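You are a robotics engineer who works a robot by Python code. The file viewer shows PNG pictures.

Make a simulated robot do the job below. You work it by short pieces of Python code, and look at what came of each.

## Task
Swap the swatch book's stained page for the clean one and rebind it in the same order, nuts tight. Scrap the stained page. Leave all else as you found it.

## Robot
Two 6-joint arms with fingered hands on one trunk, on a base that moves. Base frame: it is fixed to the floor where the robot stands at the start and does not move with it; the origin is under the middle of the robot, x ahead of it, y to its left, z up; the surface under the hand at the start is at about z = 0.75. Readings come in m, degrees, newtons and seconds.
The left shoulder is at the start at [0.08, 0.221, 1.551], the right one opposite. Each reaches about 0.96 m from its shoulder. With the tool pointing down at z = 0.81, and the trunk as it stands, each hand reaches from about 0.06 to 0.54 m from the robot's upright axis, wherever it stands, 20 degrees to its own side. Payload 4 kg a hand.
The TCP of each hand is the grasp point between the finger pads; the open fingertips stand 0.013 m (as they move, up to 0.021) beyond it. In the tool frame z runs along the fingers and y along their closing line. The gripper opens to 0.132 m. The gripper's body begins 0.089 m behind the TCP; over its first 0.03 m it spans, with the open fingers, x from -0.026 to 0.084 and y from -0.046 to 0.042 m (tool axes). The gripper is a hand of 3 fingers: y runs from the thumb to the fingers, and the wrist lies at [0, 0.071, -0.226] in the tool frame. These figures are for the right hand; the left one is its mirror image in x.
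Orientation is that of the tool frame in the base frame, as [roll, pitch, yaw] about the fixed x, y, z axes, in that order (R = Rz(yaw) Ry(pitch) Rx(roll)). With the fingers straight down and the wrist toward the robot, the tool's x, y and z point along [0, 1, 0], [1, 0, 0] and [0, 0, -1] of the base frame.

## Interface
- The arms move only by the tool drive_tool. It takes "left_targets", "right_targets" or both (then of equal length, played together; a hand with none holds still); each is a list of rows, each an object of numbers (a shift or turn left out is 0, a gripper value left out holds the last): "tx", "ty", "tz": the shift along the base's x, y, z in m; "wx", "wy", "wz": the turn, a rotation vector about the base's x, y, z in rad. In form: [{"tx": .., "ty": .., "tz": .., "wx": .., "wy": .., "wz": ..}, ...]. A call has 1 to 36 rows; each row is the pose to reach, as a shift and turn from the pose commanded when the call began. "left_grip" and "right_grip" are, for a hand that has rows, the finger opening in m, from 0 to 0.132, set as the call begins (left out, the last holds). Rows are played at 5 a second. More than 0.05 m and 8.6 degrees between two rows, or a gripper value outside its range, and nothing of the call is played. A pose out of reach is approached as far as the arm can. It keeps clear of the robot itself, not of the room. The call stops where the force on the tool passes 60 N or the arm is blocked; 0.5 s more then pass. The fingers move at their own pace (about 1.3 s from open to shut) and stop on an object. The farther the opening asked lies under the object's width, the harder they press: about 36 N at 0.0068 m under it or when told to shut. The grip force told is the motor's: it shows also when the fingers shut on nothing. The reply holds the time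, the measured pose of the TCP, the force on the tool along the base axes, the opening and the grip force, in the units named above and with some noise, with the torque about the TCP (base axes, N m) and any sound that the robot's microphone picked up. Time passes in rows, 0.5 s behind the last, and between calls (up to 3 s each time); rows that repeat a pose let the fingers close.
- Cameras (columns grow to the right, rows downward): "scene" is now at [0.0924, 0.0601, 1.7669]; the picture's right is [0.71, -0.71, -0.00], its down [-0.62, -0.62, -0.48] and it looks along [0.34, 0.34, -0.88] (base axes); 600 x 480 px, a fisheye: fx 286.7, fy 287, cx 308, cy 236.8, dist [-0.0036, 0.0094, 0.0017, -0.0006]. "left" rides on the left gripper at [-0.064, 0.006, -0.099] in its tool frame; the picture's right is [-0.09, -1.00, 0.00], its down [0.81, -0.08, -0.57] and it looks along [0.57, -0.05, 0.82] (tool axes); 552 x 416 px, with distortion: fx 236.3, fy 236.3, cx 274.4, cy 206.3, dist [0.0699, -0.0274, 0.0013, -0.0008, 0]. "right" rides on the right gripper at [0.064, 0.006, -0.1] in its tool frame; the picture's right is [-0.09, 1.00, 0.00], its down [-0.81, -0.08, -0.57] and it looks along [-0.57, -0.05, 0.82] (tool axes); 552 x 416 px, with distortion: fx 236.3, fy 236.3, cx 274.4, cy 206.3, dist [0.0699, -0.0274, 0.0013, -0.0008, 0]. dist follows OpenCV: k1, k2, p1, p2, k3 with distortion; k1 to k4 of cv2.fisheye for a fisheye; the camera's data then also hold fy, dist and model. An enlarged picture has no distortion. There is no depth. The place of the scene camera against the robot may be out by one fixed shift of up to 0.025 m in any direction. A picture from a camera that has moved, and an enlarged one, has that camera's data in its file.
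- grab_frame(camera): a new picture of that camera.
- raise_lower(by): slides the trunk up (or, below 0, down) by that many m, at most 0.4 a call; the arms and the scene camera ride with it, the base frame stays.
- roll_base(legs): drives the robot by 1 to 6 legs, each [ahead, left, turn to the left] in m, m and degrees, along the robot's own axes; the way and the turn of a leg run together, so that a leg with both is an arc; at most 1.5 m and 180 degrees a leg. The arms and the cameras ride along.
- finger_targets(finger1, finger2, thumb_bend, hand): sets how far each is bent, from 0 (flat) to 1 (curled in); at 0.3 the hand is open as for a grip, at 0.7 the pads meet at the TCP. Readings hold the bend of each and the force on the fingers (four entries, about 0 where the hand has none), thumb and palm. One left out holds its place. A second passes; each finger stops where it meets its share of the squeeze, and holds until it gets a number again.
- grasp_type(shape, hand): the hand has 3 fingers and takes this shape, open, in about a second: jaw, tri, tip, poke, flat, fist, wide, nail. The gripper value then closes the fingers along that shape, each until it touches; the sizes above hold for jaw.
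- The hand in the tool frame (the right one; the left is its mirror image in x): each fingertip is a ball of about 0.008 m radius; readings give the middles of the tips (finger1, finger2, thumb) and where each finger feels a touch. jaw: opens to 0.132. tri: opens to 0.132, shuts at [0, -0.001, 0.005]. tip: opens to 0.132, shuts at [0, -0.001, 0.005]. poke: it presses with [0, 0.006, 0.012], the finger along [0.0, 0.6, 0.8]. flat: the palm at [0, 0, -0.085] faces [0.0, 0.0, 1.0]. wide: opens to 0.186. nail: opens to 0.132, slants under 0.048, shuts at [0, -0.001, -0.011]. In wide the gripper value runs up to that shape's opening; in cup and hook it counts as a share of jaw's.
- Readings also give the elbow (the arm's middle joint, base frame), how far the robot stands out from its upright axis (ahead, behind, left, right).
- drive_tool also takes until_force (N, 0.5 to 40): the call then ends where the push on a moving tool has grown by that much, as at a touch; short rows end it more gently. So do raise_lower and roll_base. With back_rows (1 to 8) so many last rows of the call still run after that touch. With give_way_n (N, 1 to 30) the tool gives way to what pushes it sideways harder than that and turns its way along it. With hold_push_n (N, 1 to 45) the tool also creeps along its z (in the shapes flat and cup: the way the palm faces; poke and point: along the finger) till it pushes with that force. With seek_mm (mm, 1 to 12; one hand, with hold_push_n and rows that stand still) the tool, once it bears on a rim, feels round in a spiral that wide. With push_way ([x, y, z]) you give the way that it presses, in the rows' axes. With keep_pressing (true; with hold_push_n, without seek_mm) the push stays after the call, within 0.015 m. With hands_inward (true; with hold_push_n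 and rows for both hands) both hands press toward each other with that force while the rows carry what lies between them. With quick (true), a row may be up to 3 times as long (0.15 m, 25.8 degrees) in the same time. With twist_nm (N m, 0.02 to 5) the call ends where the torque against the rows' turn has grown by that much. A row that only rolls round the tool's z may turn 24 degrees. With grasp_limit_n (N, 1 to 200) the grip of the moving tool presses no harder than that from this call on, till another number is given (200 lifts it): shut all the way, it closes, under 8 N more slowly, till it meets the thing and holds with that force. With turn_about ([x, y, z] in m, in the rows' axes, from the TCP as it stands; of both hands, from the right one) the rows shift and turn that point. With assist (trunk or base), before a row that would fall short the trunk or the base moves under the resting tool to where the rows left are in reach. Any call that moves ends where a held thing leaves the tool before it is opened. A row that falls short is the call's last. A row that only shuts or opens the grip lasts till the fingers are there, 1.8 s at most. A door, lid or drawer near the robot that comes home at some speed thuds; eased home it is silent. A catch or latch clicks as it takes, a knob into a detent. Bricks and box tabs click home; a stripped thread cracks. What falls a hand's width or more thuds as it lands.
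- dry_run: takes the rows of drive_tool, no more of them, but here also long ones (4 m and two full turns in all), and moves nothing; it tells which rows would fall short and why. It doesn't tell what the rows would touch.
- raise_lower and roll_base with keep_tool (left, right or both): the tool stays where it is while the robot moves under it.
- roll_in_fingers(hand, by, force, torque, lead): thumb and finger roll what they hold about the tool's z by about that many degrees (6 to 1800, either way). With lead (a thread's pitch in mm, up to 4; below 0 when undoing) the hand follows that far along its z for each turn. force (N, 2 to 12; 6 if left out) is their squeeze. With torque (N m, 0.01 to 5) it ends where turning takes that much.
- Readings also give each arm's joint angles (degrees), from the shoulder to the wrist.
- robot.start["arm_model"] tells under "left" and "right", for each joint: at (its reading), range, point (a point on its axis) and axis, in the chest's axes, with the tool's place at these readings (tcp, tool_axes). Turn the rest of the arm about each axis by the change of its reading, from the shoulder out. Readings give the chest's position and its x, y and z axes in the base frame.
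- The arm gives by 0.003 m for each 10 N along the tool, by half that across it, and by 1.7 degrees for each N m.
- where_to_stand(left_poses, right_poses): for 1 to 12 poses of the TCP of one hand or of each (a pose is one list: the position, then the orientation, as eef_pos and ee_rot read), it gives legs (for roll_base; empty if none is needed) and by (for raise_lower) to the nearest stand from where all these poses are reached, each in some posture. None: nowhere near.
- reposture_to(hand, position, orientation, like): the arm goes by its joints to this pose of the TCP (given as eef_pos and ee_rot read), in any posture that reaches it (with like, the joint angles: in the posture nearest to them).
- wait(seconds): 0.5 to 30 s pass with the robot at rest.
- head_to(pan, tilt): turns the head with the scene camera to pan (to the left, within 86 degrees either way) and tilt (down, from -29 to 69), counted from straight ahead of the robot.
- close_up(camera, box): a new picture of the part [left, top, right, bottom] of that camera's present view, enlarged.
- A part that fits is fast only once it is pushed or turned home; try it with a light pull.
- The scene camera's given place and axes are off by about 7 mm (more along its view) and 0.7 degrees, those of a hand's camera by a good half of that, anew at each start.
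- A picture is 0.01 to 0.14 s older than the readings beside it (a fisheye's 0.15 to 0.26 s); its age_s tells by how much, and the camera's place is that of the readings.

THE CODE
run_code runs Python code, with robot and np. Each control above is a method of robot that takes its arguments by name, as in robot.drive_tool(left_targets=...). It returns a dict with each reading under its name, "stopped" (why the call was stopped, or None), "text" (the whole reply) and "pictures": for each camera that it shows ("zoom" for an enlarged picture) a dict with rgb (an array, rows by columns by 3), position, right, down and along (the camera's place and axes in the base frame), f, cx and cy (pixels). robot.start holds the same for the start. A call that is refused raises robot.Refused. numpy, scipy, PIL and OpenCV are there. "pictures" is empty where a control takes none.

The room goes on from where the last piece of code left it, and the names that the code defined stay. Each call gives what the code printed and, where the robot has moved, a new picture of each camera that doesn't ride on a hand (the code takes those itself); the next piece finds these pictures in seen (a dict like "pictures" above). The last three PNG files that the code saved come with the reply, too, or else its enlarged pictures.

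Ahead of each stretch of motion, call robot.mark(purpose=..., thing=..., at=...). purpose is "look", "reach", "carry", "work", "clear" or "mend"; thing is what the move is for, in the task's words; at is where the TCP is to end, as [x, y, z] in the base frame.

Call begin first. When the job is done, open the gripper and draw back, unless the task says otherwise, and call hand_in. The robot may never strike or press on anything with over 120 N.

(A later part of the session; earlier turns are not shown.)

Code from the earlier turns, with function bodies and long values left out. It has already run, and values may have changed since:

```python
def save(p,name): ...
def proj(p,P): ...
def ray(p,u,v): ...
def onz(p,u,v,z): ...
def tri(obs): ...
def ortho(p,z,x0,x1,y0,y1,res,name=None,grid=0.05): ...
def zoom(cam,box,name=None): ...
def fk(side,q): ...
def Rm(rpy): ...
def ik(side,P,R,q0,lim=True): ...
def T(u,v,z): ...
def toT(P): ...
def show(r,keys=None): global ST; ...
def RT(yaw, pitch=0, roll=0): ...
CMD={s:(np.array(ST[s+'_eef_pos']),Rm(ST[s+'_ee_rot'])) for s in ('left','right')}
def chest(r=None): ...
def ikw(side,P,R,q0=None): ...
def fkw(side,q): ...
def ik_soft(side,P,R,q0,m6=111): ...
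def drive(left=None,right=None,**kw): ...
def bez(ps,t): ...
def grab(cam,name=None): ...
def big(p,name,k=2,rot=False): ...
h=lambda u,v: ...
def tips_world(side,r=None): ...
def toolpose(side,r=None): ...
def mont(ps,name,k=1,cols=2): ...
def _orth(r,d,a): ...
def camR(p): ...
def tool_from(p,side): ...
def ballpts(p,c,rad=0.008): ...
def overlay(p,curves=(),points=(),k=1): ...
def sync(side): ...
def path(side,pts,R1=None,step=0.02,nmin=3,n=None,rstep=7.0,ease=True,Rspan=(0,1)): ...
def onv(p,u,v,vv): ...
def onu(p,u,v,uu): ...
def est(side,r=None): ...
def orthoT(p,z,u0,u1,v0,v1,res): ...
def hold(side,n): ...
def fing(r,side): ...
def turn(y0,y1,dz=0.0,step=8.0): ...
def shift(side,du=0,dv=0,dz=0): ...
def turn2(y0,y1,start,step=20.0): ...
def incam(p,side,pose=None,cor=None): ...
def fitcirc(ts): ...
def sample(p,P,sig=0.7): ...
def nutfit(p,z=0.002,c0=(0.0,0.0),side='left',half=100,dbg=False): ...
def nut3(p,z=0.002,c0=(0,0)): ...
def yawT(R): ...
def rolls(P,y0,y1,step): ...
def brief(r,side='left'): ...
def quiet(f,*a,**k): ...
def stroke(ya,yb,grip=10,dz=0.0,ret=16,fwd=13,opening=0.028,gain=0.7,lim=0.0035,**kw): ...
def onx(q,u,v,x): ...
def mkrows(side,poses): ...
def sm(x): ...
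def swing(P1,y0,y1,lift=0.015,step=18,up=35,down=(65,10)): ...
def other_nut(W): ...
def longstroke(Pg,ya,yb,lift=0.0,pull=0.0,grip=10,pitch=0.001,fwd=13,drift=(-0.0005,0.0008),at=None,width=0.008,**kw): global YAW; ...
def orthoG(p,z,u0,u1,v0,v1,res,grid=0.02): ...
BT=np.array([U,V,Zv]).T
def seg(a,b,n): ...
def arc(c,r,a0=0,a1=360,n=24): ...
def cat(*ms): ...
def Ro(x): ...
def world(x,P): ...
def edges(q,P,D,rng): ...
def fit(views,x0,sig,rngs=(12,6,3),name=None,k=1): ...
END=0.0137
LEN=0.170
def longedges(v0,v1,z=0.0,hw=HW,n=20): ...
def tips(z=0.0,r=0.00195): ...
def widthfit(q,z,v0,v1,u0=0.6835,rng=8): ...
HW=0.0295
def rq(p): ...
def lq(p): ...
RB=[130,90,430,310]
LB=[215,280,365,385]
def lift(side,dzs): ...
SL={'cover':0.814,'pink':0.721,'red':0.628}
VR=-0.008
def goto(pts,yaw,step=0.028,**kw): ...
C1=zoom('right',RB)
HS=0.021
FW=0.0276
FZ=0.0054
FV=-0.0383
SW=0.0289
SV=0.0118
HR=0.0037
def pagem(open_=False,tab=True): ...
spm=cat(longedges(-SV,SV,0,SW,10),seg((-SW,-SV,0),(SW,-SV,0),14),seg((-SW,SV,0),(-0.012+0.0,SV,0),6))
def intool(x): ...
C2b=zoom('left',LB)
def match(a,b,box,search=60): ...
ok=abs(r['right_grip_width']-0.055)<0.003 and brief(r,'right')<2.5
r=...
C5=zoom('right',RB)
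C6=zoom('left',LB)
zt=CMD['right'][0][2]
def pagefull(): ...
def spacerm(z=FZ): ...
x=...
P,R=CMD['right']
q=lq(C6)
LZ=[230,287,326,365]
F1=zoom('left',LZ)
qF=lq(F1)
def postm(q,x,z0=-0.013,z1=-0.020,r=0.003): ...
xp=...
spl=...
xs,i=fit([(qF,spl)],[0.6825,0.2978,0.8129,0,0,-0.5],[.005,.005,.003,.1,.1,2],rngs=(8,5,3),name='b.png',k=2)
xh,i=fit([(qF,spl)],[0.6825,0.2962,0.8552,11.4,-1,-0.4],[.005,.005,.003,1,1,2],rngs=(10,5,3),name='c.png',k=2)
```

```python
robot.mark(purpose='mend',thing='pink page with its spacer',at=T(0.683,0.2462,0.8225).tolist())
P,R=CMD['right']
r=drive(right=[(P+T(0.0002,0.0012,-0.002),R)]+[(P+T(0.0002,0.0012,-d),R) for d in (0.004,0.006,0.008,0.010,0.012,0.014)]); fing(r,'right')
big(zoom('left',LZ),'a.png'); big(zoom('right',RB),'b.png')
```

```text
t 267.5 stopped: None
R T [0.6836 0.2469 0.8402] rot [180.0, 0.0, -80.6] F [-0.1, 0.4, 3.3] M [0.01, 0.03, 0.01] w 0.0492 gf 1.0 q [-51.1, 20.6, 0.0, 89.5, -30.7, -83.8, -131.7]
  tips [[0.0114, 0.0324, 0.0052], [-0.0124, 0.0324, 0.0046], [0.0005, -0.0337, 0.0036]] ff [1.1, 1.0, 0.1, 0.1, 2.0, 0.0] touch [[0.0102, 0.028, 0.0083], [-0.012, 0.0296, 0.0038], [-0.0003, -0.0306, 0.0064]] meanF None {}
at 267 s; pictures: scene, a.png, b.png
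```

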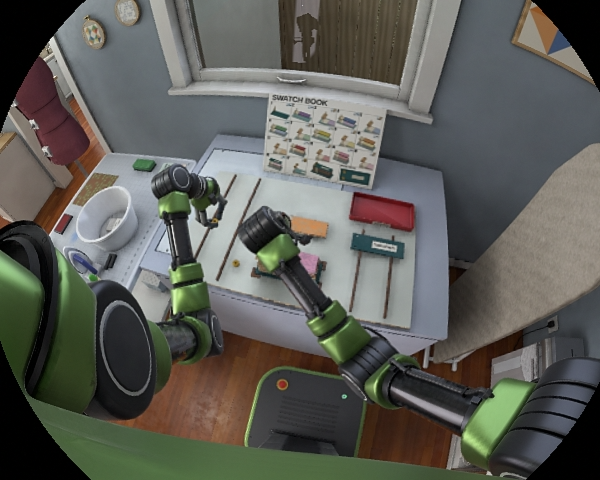

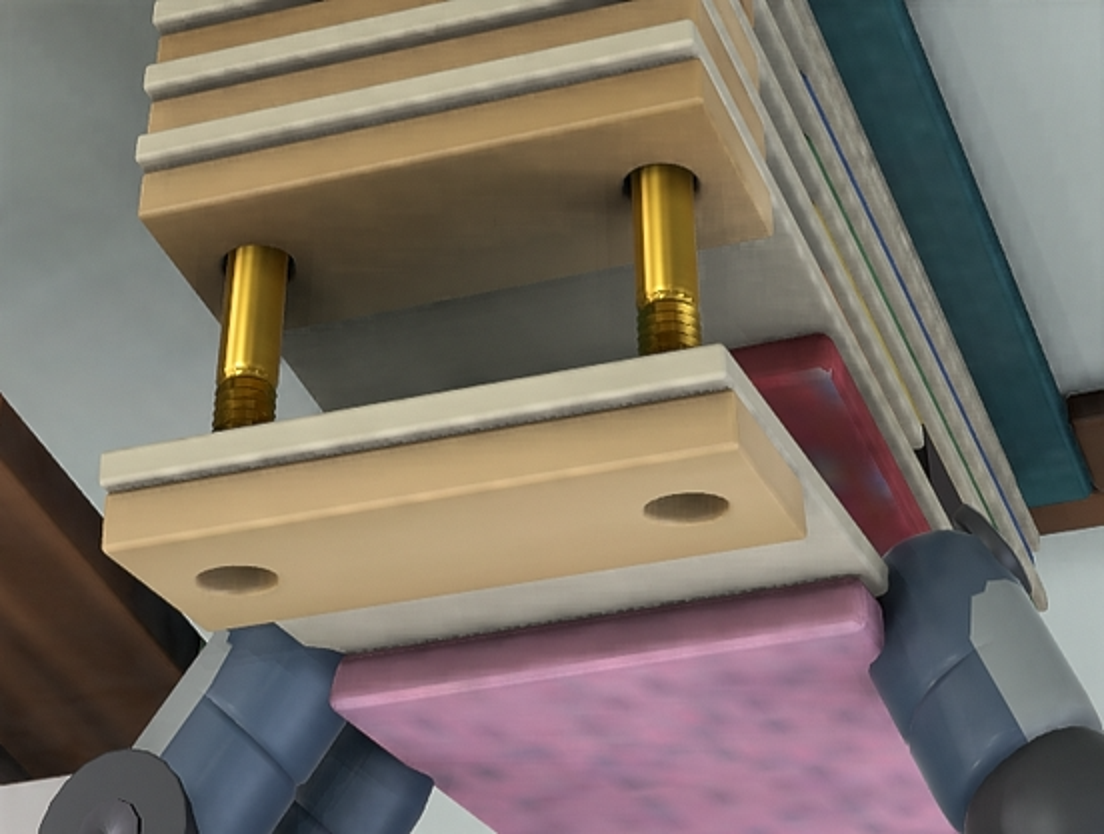

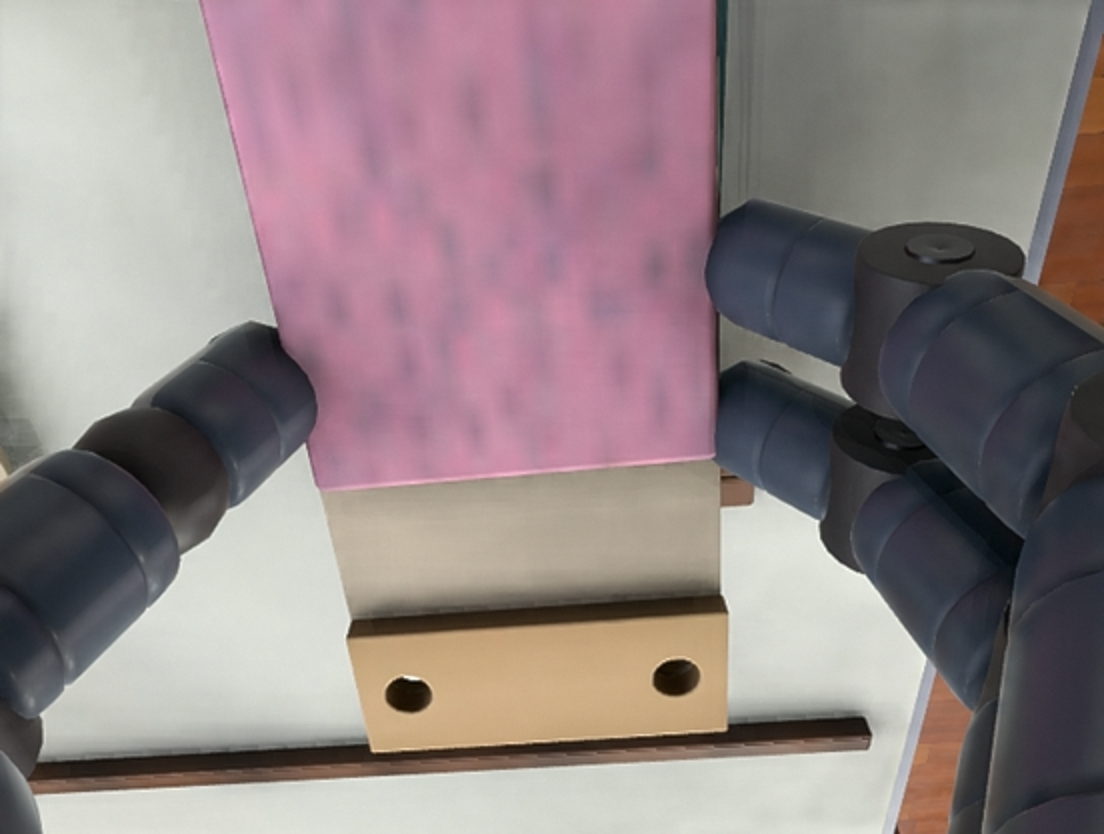

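```python
F2=zoom('left',LZ); q=lq(F2); C8=zoom('right',RB)
tn=onz(qF,*h(236,496),0.8362); tf=onz(qF,*h(674,421),0.8362); print('tips',toT(tn),toT(tf))
for z in (0.842,0.843,0.844,0.845):
    a=onz(q,*h(236,578),z); b=onz(q,*h(686,506),z); print(z,toT(a),toT(b),np.linalg.norm(a-b))
print('on posts',toT(onz(qF,*h(258,268),0.8129)),toT(onz(qF,*h(660,186),0.8129)))
Rr=incam(C8,'right',(T(0.6838,0.2465,0.8395),RT(-90.55)))
for a,b in (((236,578),(676,677)),((686,506),(408,694))):
    X,e=tri([(q,*h(*a)),(Rr,*h(*b))]); print(toT(X),e)
Rr0=incam(C1,'right',(T(0.6843,0.2447,0.8240),RT(-90.55))); qb=lq(C2b)
for a,b in (((266,325),(677,643)),((542,270),(421,662)),((256,427),(690,719)),((546,377),(411,739))):
    X,e=tri([(qb,*h(*a)),(Rr0,*h(*b))]); print('ref',toT(X),e)
x,i=fit([(rq(C8),cat(pagefull(),spacerm()))],[0.683,0.298,0.839,9,0,-0.5],[.01,.01,.005,3,2,3],rngs=(16,10,5,3)); print(x,i,toT(CMD['right'][0]))
```

```text
tips [0.6613 0.2988 0.8362] [0.7031 0.2976 0.8362]
0.842 [0.6605 0.2958 0.842 ] [0.7028 0.2942 0.842 ] 0.04225709822273021
0.843 [0.6614 0.2977 0.843 ] [0.7033 0.2961 0.843 ] 0.041903482338021214
0.844 [0.6623 0.2995 0.844 ] [0.7038 0.298  0.844 ] 0.0415498664533121
0.845 [0.6632 0.3014 0.845 ] [0.7044 0.2999 0.845 ] 0.0411962505686031
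on posts [0.6609 0.2974 0.8129] [0.7027 0.2973 0.8129]
[0.6627 0.3001 0.8443] [array([ 0.6, -0.3]), array([0.3, 0.1])]
[0.705  0.2993 0.8448] [array([ 4.3, -0.2]), array([2.3, 0.3])]
ref [0.662  0.2987 0.8214] [array([ 0.7, -0.3]), array([0.6, 0.2])]
ref [0.7044 0.2988 0.8217] [array([ 2.7, -0.1]), array([2.3, 0.3])]
ref [0.662  0.2991 0.8363] [array([ 0.7, -0.4]), array([0.7, 0.3])]
ref [0.7043 0.2988 0.8369] [array([ 3.2, -0.2]), array([2.8, 0.3])]
[ 0.6834  0.2975  0.8392  6.9782 -0.2898 -0.4261] n 128 med 0.37 px inl 0.81 [0.6832 0.2462 0.8374]
at 267 s; pictures: 326_zoom.png, 327_zoom.png
```

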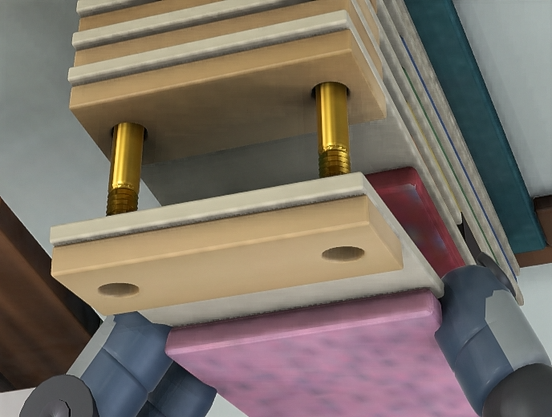

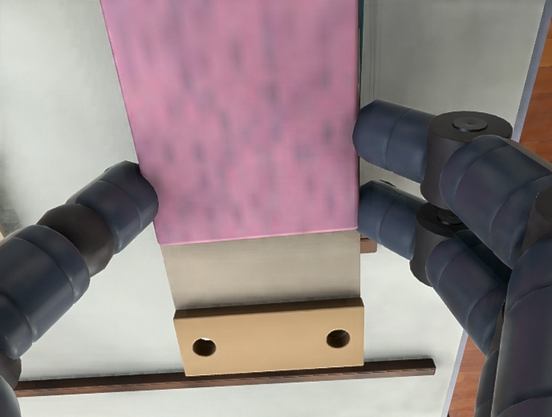

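```python
P,R=CMD['right']
ps=[(P+T(0,0,0.003),R),(P+T(-0.0007,-0.0021,0.0035),R),(P+T(-0.0007,-0.0021,0.0035),R)]+[(P+T(-0.0007,-0.0021,d),R) for d in (0.002,0.0005,-0.001,-0.0025)]
r=drive(right=ps); fing(r,'right')
F2=zoom('left',LZ); C8=zoom('right',RB); big(F2,'a.png'); big(C8,'b.png')
```

```text
t 269.1 stopped: None
R T [0.6828 0.2445 0.8355] rot [179.9, -0.1, -80.6] F [0.5, 1.5, 1.2] M [0.0, 0.01, 0.01] w 0.0495 gf 0.2 q [-51.0, 20.0, 0.0, 89.6, -30.7, -83.5, -131.5]
  tips [[0.0114, 0.0324, 0.0052], [-0.0124, 0.0324, 0.0046], [0.0005, -0.0337, 0.0036]] ff [0.6, 0.6, 0.1, 0.0, 1.4, 0.0] touch [[0.0111, 0.0282, 0.0079], [-0.0115, 0.0274, 0.0073], [0.0001, -0.0286, 0.0049]] meanF None {}
at 269 s; pictures: scene, a.png, b.png
```

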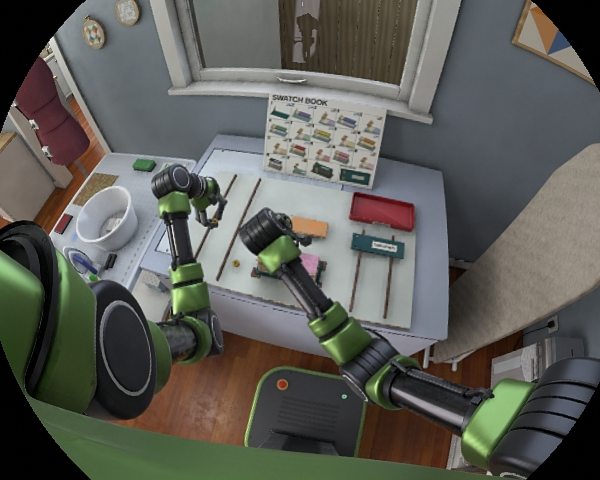

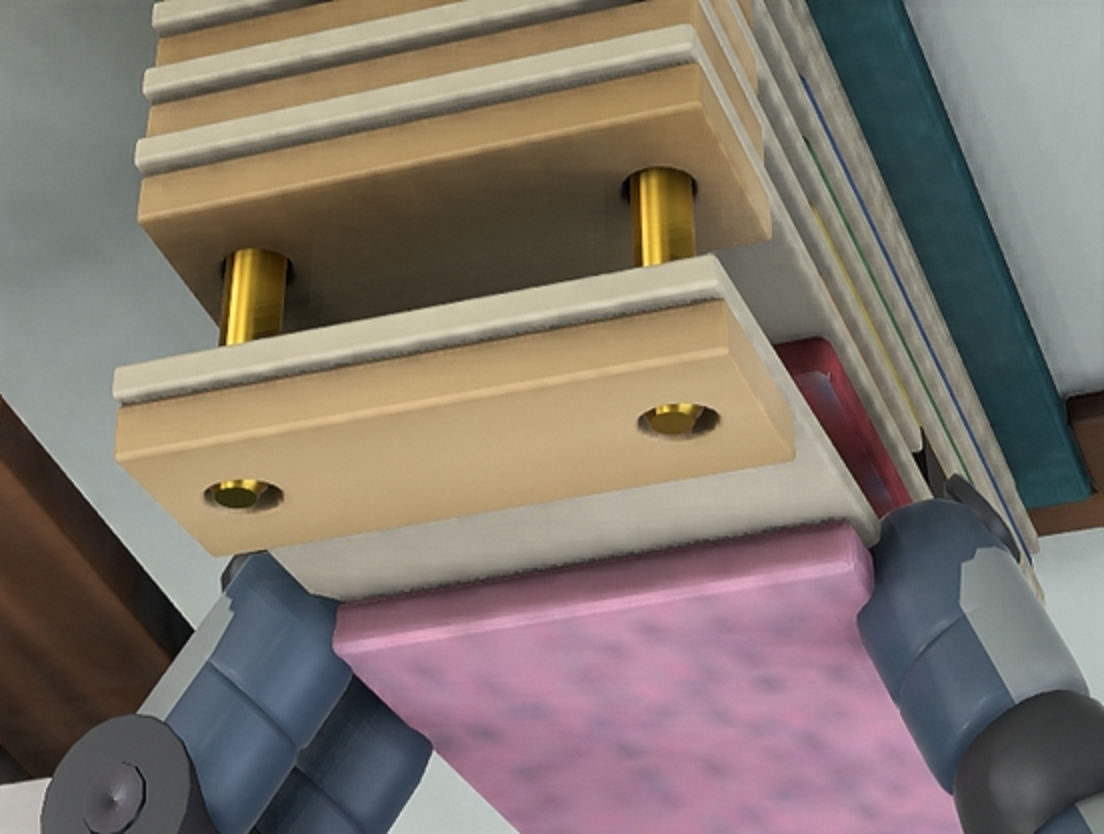

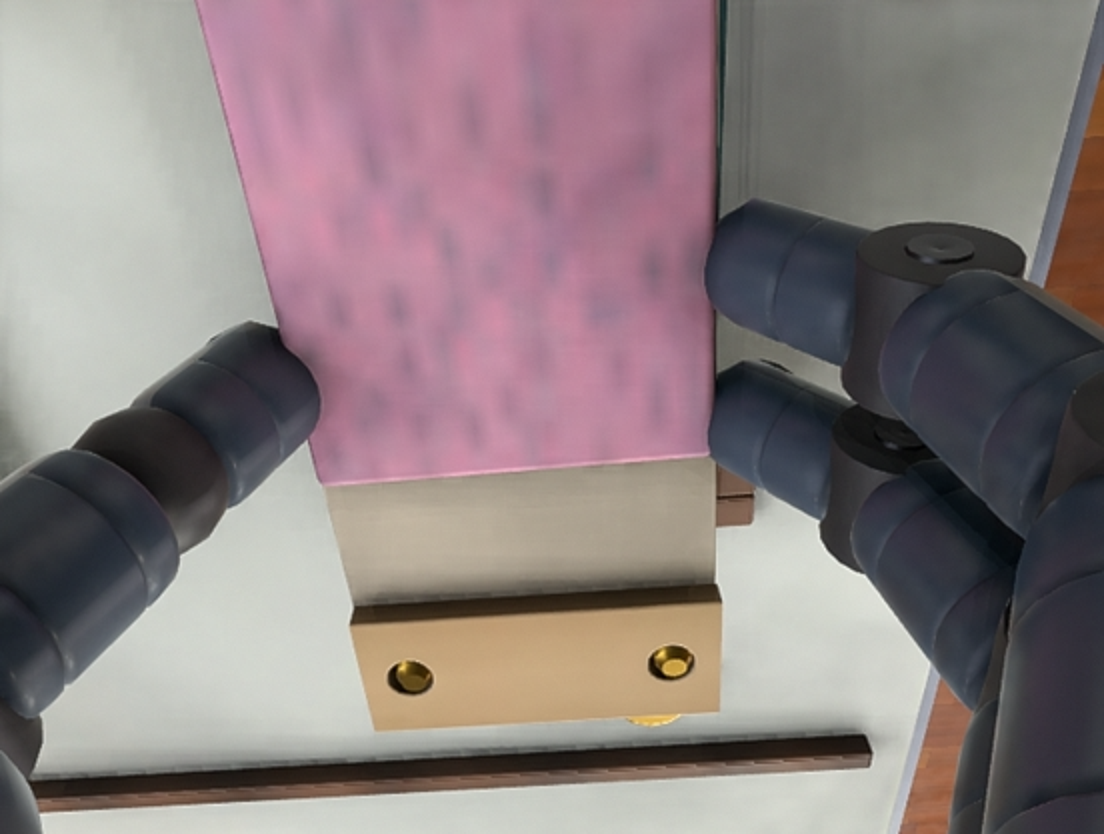

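```python
P,R=CMD['right']
r=drive(right=[(P+T(0,0.0003,-d),R) for d in (0.003,0.006,0.0085,0.010)]); fing(r,'right')
def RG(yaw): return RT(yaw,pitch=0.7)     # thumb side a little lower, so that all three tips are level
P=CMD['right'][0]; G=T(0.6828,0.228,0.8195)
r=drive(right=[(P,R),(P+(G-P)*[0.4,0.4,0.5],RG(-90.5)),(P+(G-P)*0.85,RG(-90.5)),(G,RG(-90.5)),(G,RG(-90.5))],right_grip=0.068); fing(r,'right')
print([(CMD['right'][1]@np.array(t))[2].round(4) for t in r['right_fingertips']])
RB=[130,90,430,325]
C1=zoom('right',RB); F1=zoom('left',LB); big(F1,'b.png')
def pageopen(): return cat(seg((-FW,FV,FZ),(FW,FV,FZ),16),longedges(-0.04,-0.11,FZ,FW,24),spacerm())
x,i=fit([(rq(C1),pageopen())],[0.6828,0.2972,0.8178,0,0,-0.5],[.01,.01,.003,.3,.3,3],name='a.png',k=2); print(x,i,intool(x)*1e3, toT(tool_from(C1,'right')[0]))
```

```text
t 270.7 stopped: None
R T [0.6832 0.2437 0.8263] rot [179.9, -0.1, -80.6] F [-0.1, 0.7, 2.0] M [-0.01, -0.02, 0.04] w 0.0491 gf 0.6 q [-51.0, 19.7, 0.0, 88.5, -30.9, -82.2, -130.8]
  tips [[0.0114, 0.0324, 0.0052], [-0.0124, 0.0324, 0.0046], [0.0005, -0.0337, 0.0036]] ff [0.5, 0.5, 0.1, 0.0, 0.6, 0.1] touch [[0.0112, 0.0279, 0.0073], [-0.0112, 0.0285, 0.0071], [0.0, -0.0297, 0.0047]] meanF None {}
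t 272.7 stopped: None
R T [0.6842 0.2281 0.8189] rot [179.4, -0.2, -80.6] F [0.2, -0.1, 0.7] M [0.05, 0.0, -0.03] w 0.0673 gf 0.1 q [-49.6, 17.9, 0.0, 90.0, -29.9, -81.8, -132.0]
  tips [[0.012, 0.0417, 0.0051], [-0.0125, 0.0414, 0.0051], [-0.0004, -0.0425, 0.003]] ff [0.1, 0.0, 0.1, 0.1, 0.0, 0.0] touch None meanF None {}
[np.float64(-0.0046), np.float64(-0.0046), np.float64(-0.0035)]
[ 0.6829  0.2968  0.8184 -0.2944  0.1179 -0.1376] n 135 med 0.31 px inl 0.87 [-68.8122   0.4614   1.0831] [0.6816 0.2282 0.8179]
at 273 s; pictures: scene, b.png, a.png
```

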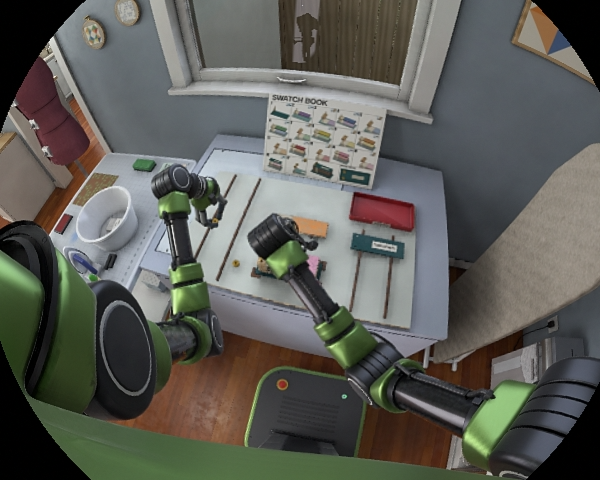

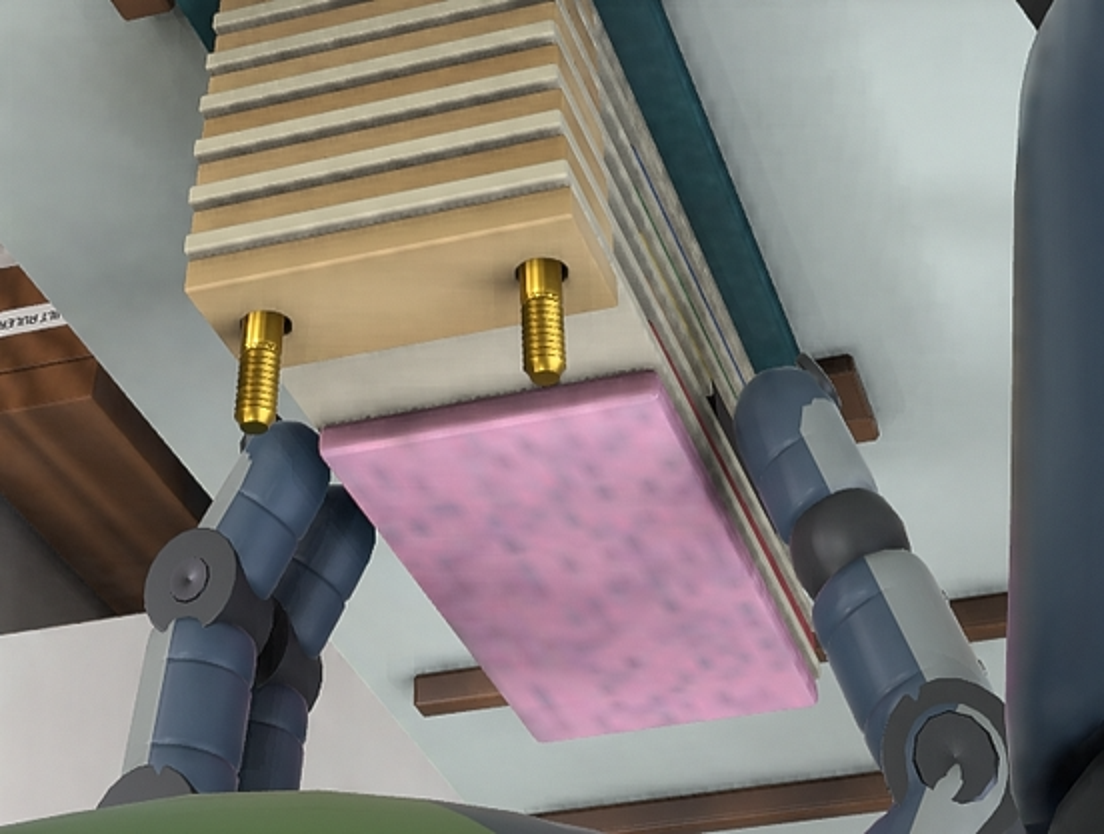

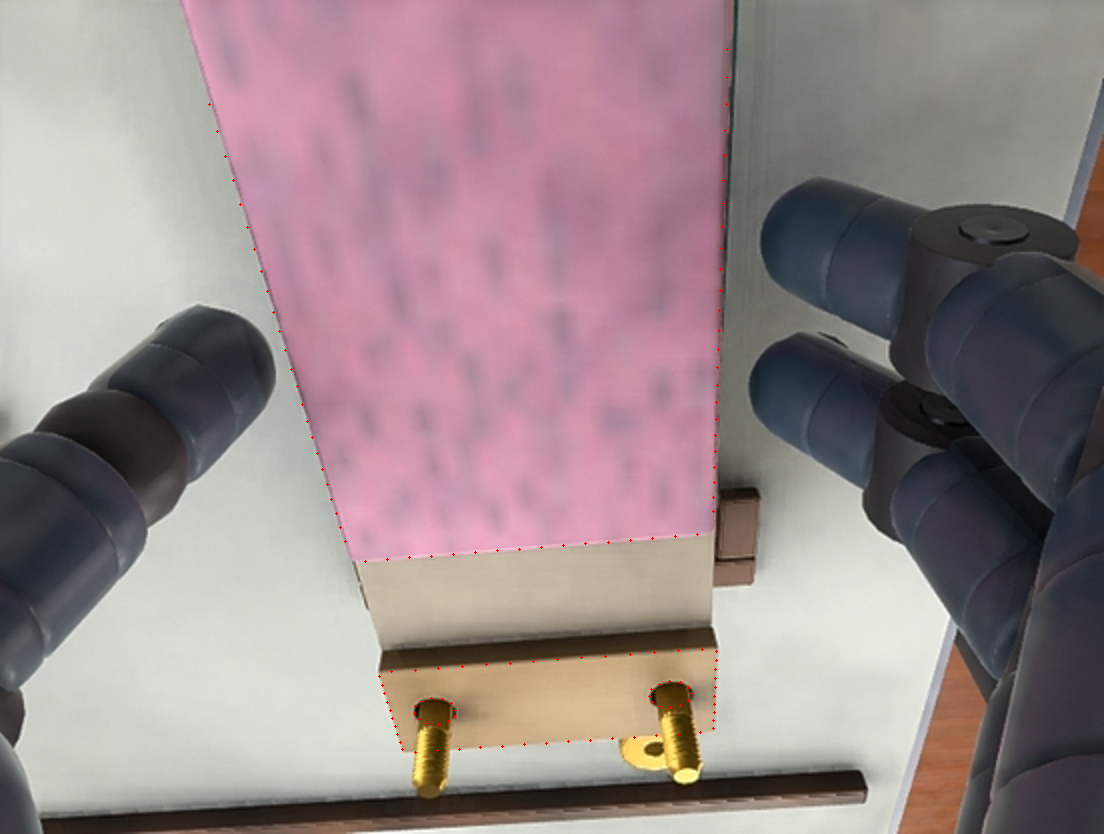

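```python
P,R=CMD['right']; P=P+T(0,0,0.0007); R=RG(-90.25)
r=drive(right=[(P,R)]*4,right_grip=0.052,grasp_limit_n=5); fing(r,'right')
def pageheld(): return cat(seg((-FW,FV,FZ),(FW,FV,FZ),16),longedges(-0.04,-0.047,FZ,FW,4),longedges(-0.093,-0.115,FZ,FW,12),spacerm())
def heldfit(x0,model=None,name=None):
    p=zoom('right',RB); x,i=fit([(rq(p),model or pageheld())],x0,[.01,.01,.003,2,1,2],name=name,k=2); print('  fit',x,i,'in tool',intool(x)*1e3); return x,p
x,p=heldfit(x)
r=drive(right=lift('right',[0.0015,0.003,0.0045,0.0045])); fing(r,'right')
x,p=heldfit(x+[0,0,0.0045,0,0,0],name='a.png'); big(zoom('left',LB),'b.png')
```

```text
t 273.7 stopped: None
R T [0.6827 0.2275 0.8188] rot [179.4, -0.2, -80.6] F [-0.3, 0.0, 0.0] M [-0.03, -0.02, 0.02] w 0.055 gf 4.5 q [-49.6, 18.0, 0.0, 90.2, -29.9, -81.9, -132.1]
  tips [[0.0123, 0.0363, 0.0048], [-0.0122, 0.0366, 0.0051], [-0.0006, -0.0357, 0.0037]] ff [2.0, 2.1, 0.1, 0.0, 4.3, 0.0] touch [[0.0112, 0.0298, 0.0053], [-0.0117, 0.0294, 0.0047], [0.0, -0.0287, 0.0038]] meanF [0.42, 0.03, -0.18] {}
  fit [ 0.6821  0.2976  0.8189  0.0809  0.201  -0.0349] n 118 med 0.43 px inl 0.85 in tool [-69.5899   1.001    1.2969]
t 274.6 stopped: None
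R T [0.6831 0.2266 0.8255] rot [179.4, -0.2, -80.6] F [0.0, 0.1, -0.4] M [0.0, -0.02, -0.04] w 0.0549 gf 5.2 q [-49.6, 18.0, 0.0, 90.9, -29.9, -82.6, -132.5]
  tips [[0.0123, 0.0363, 0.0048], [-0.0122, 0.0366, 0.0051], [-0.0006, -0.0357, 0.0037]] ff [2.3, 2.3, 0.1, 0.0, 4.5, 0.1] touch [[0.0113, 0.0295, 0.0037], [-0.0112, 0.0289, 0.0049], [-0.0003, -0.0292, 0.0037]] meanF None {}
  fit [ 0.6824  0.2981  0.8195 -2.7429  0.3131 -0.1448] n 119 med 0.43 px inl 0.90 in tool [-70.0566   0.6452   5.1833]
at 275 s; pictures: scene, a.png, b.png
```

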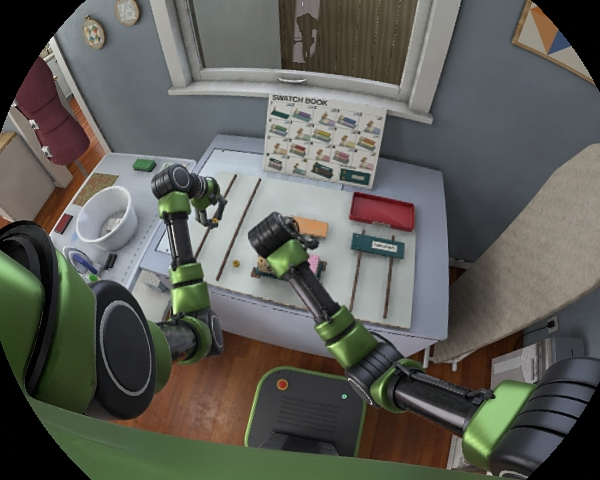

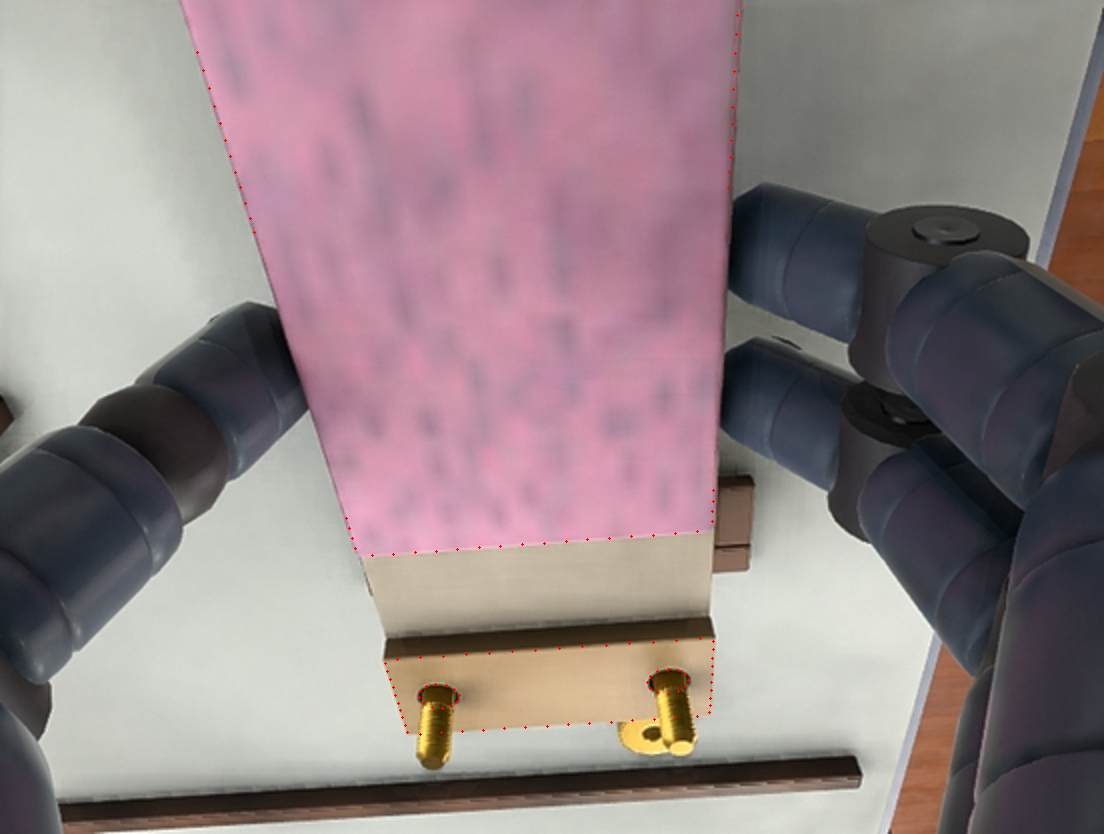

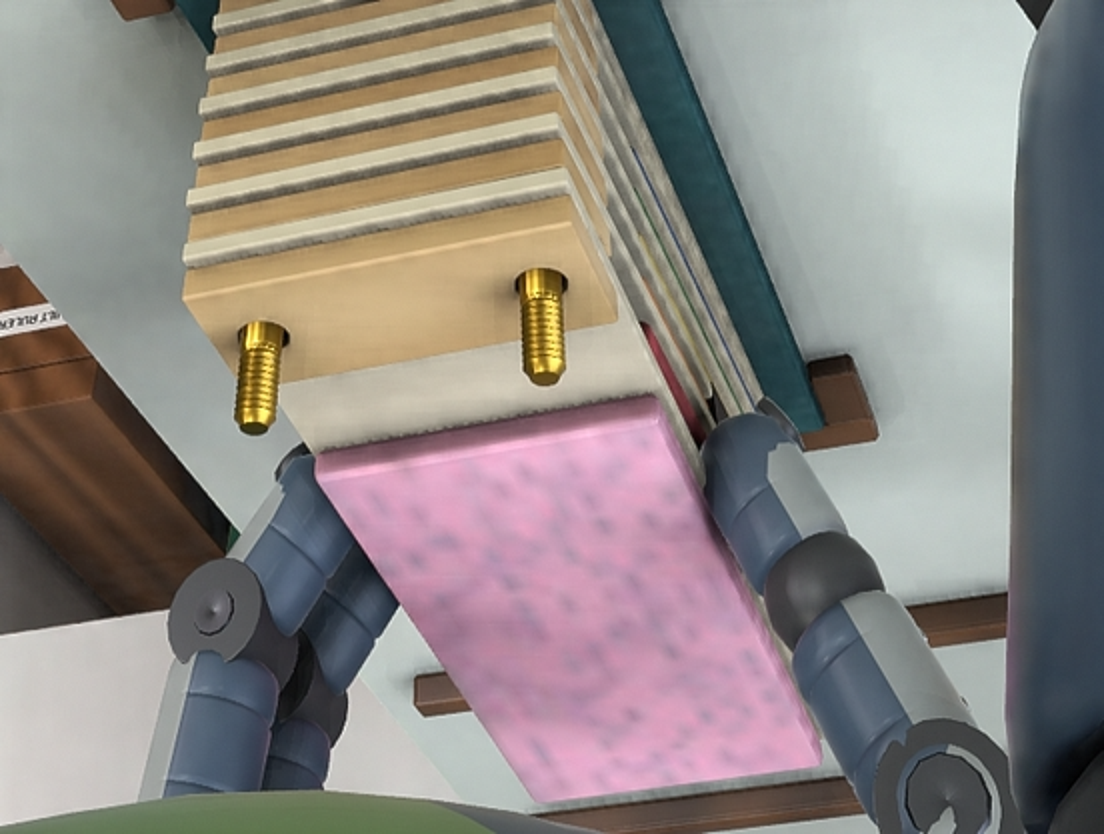

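```python
r=drive(right=hold('right',4),right_grip=0.047,grasp_limit_n=10); fing(r,'right')
x,p=heldfit(x); F1=zoom('left',LZ); big(F1,'a.png'); big(zoom('right',[215,255,345,325]),'b.png')
```

```text
t 275.9 stopped: None
R T [0.6832 0.2266 0.8255] rot [179.4, -0.2, -80.6] F [0.2, 0.3, -0.5] M [0.0, -0.02, -0.02] w 0.0537 gf 10.0 q [-49.6, 18.0, 0.0, 90.9, -29.9, -82.6, -132.5]
  tips [[0.012, 0.0352, 0.0048], [-0.012, 0.0357, 0.0043], [-0.0011, -0.0354, 0.0043]] ff [4.6, 4.8, 0.0, 0.0, 9.3, 0.0] touch [[0.0113, 0.0295, 0.0039], [-0.0119, 0.0289, 0.0052], [0.0005, -0.0288, 0.0041]] meanF [-0.24, 0.78, -0.45] {}
  fit [ 0.6823  0.2984  0.8192 -2.8976  0.1045 -0.0803] n 119 med 0.43 px inl 0.82 in tool [-70.4062   0.7718   5.4981]
at 276 s; pictures: scene, a.png, b.png
```

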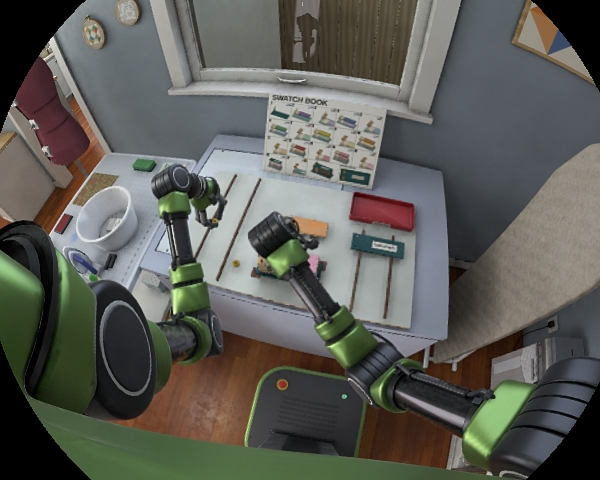

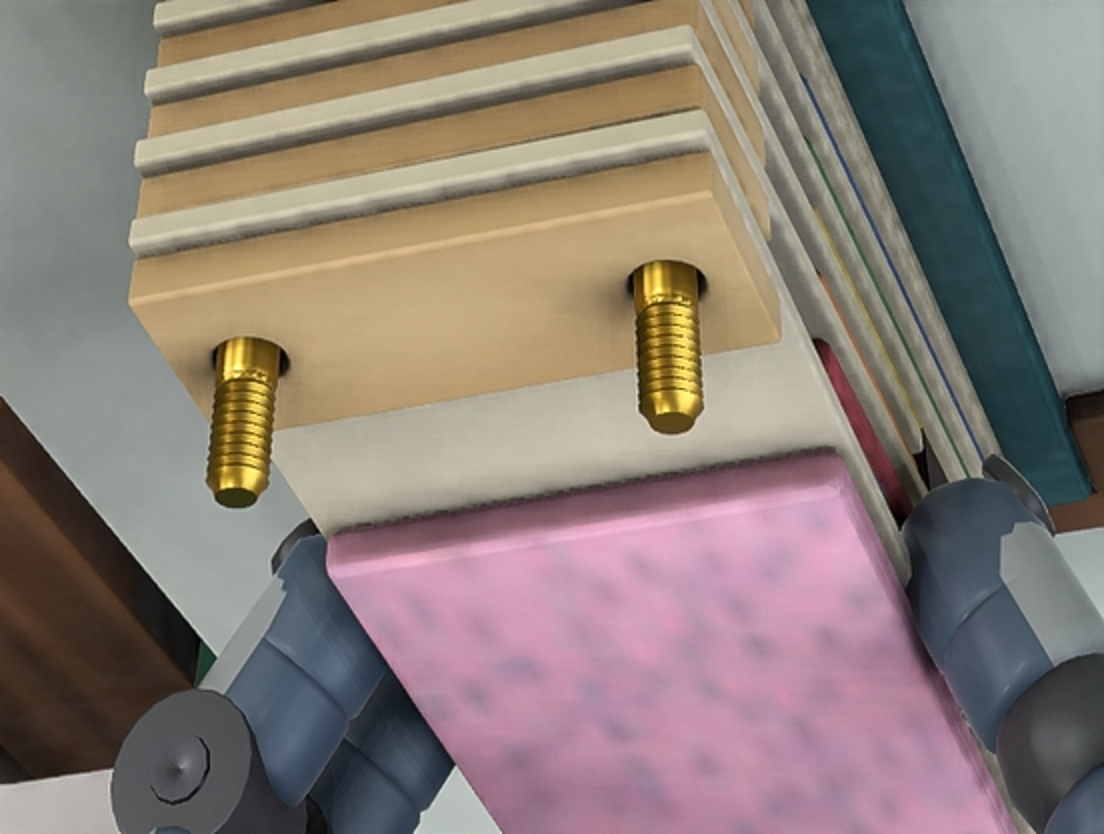

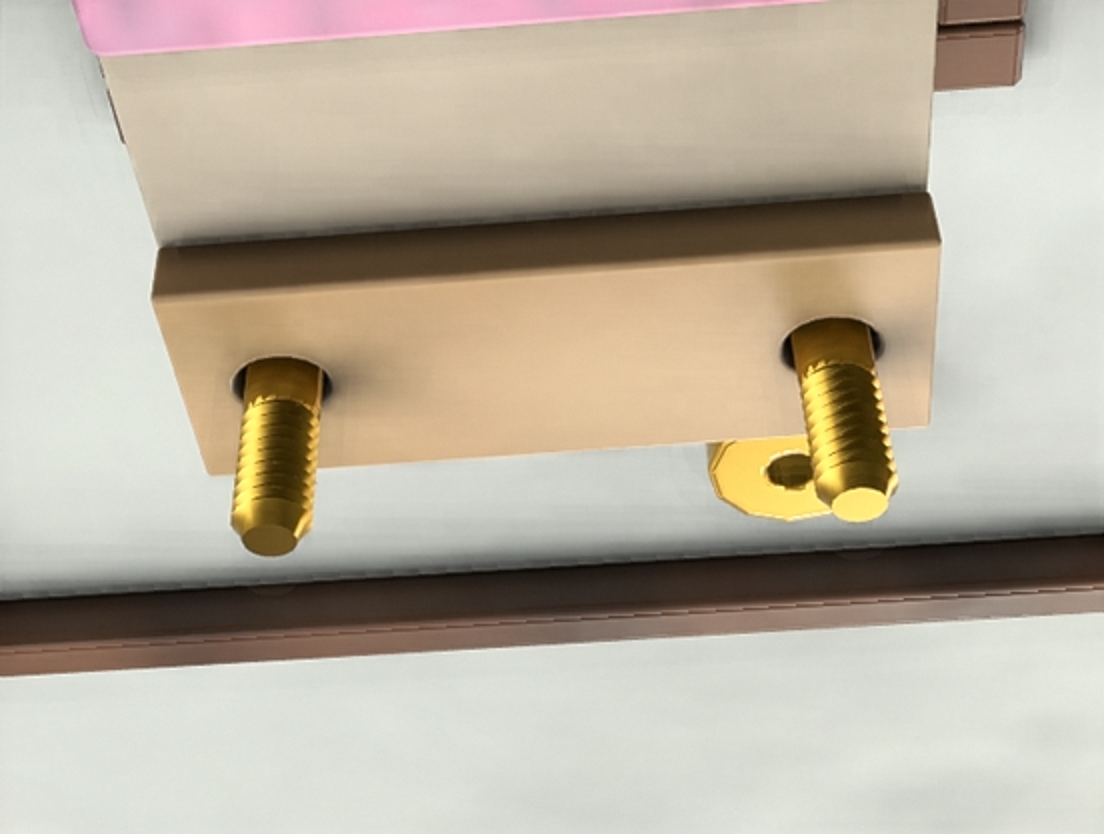

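```python
robot.mark(purpose='carry',thing='pink page with its spacer',at=T(SL['pink'],-0.024,0.774).tolist())
P,R=CMD['right']
r=drive(right=[(P+T(0,0.0009,d),R) for d in (0.0003,0.003,0.007,0.012,0.018,0.024,0.028,0.028)]); fing(r,'right')
x,p=heldfit(x+[0,0.0009,0.028,0,0,0],name='a.png'); big(zoom('left',LZ),'b.png')
```

```text
t 277.7 stopped: None
R T [0.683  0.2291 0.8537] rot [179.4, -0.2, -80.6] F [-0.1, 0.4, 0.3] M [0.0, 0.0, 0.0] w 0.0523 gf 10.4 q [-49.7, 19.3, 0.0, 93.9, -29.7, -86.3, -134.5]
  tips [[0.0126, 0.0322, 0.005], [-0.012, 0.0357, 0.0043], [-0.0011, -0.0354, 0.0043]] ff [2.6, 5.2, 0.0, 0.1, 8.6, 0.0] touch [[0.0111, 0.0296, -0.0019], [-0.0126, 0.0302, 0.0041], [0.0, -0.0278, 0.0035]] meanF None {}
  fit [ 0.6837  0.3055  0.844  -8.6769  0.456  -1.1245] n 108 med 0.65 px inl 0.56 in tool [-76.6239  -0.6266   8.702 ]
at 278 s; pictures: scene, a.png, b.png
```

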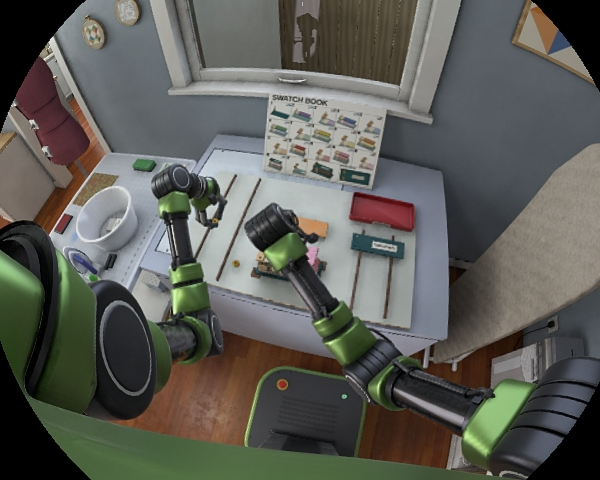

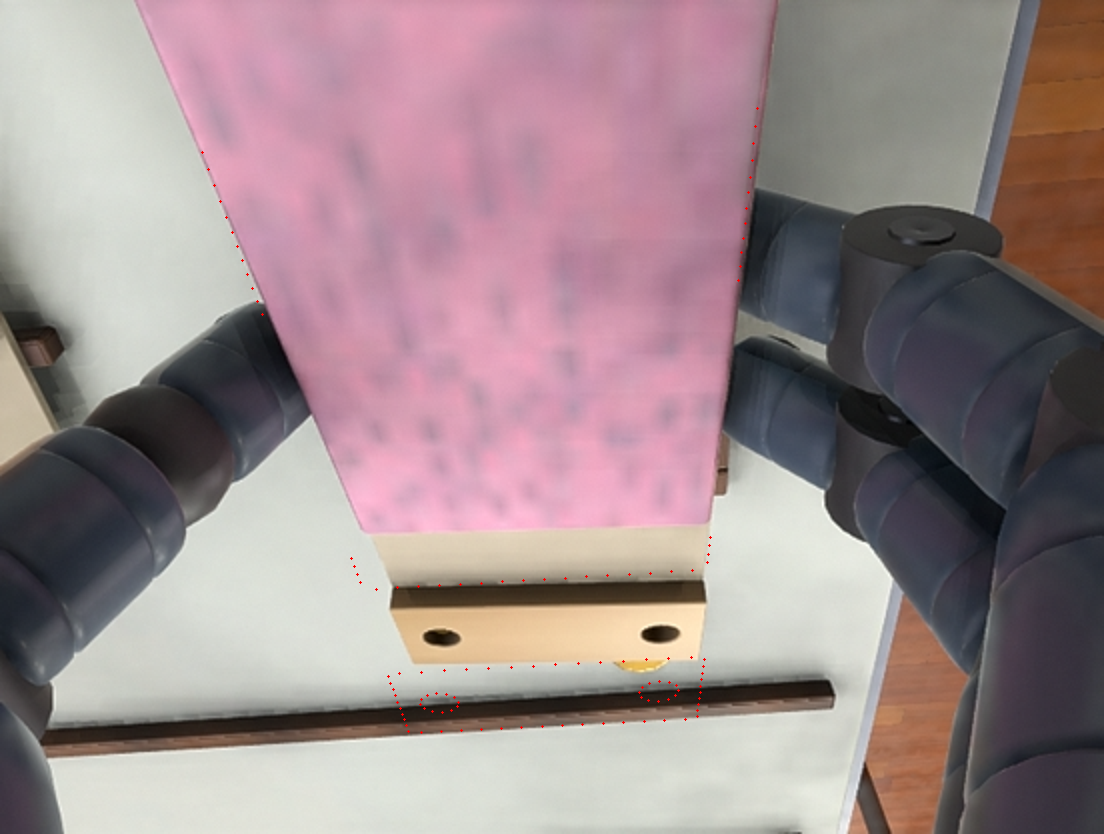

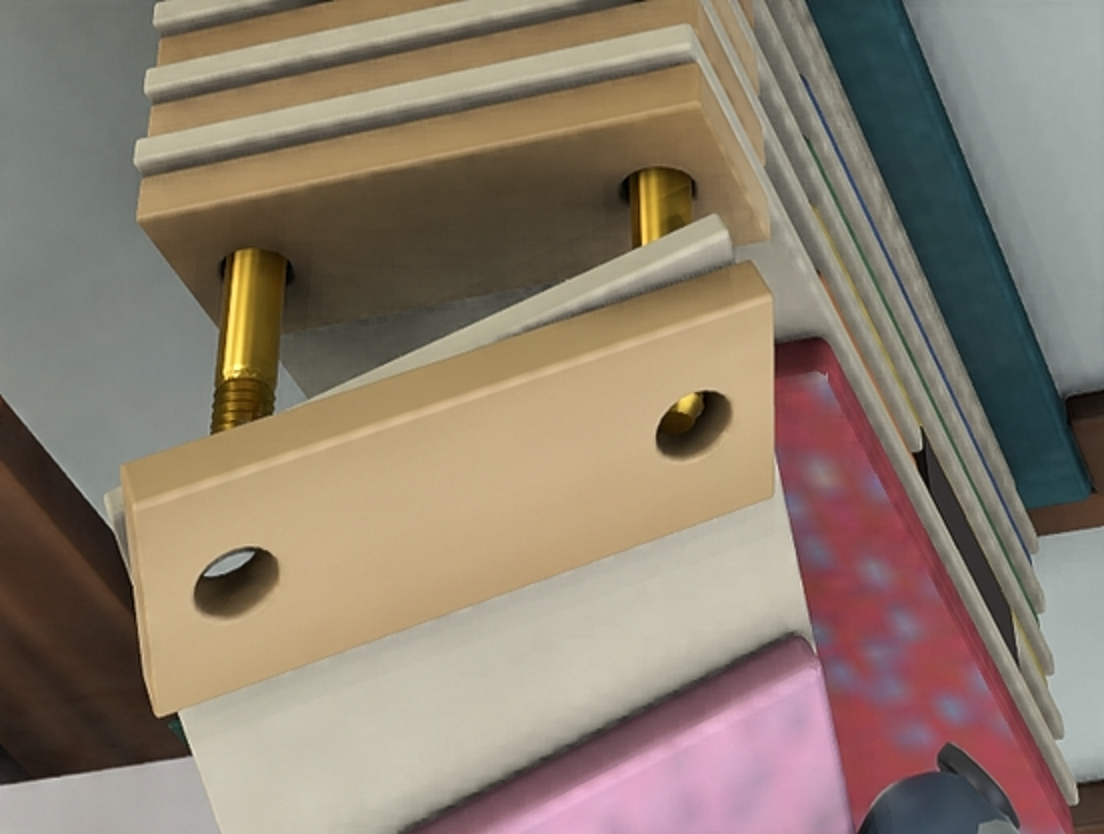

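```python
FL_=zoom('left',LZ); FR_=zoom('right',RB); FL2=zoom('left',[200,270,380,400]); big(FL2,'a.png'); FR2=zoom('right',[215,225,345,300]); big(FR2,'b.png'); zoom('scene',[240,235,300,295],'c.png')
ql=lq(FL_); qr=incam(FR_,'right',(T(0.683,0.229,0.8535),RG(-90.4)))
for k,(a,b) in {'hole n':((236,582),(660,634)),'hole f':((694,425),(441,637)),'NL':((134,505),(699,660)),'FL':((772,297),(414,663)),'FR':((774,495),(390,608)),'NR':((160,716),(706,602)),'fab far':((818,668),(362,532))}.items():
    X,e=tri([(ql,*h(*a)),(qr,*h(*b))]); print(k,toT(X),e)
for pit in (-14,-18,-22):
    x,i=fit([(rq(FR_),cat(seg((-FW,FV,FZ),(FW,FV,FZ),16),longedges(-0.04,-0.05,FZ,FW,6),longedges(-0.088,-0.105,FZ,FW,12),longedges(-0.018,-0.03,0,HW,8)))],[0.683,0.295,0.8535-0.003+0.066*np.sin(np.radians(pit)),pit,3,-0.5],[.01,.01,.005,5,5,3],rngs=(20,12,6,3)); print(x,i)
```

```text
hole n [0.6619 0.2984 0.8437] [array([ 0.2, -0.1]), array([0.1, 0. ])]
hole f [0.7052 0.3004 0.8384] [array([-2.3,  0.2]), array([-1. , -0.1])]
NL [0.6551 0.3089 0.8414] [array([-6.3,  3.2]), array([-2.8, -1.3])]
FL [0.7145 0.3118 0.8348] [array([-10.5,   0.4]), array([-4.3, -0.3])]
FR [0.7112 0.2895 0.8402] [array([8.7, 0. ]), array([4.1, 0.3])]
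NR [0.6521 0.2873 0.8479] [array([10.9, -5.8]), array([5.6, 2.5])]
fab far [0.7095 0.266  0.8446] [array([15.5,  1. ]), array([8.4, 0.5])]
[  0.6769   0.2932   0.8405 -15.4323   2.8166  -2.1377] n 36 med 0.60 px inl 0.56
[ 0.683   0.3143  0.821  -9.3151  3.1676 -1.2088] n 27 med 0.74 px inl 0.48
[  0.6838   0.3172   0.8159 -13.4309  -1.8219  -1.7307] n 31 med 0.59 px inl 0.61
at 278 s; pictures: a.png, b.png, c.png
```

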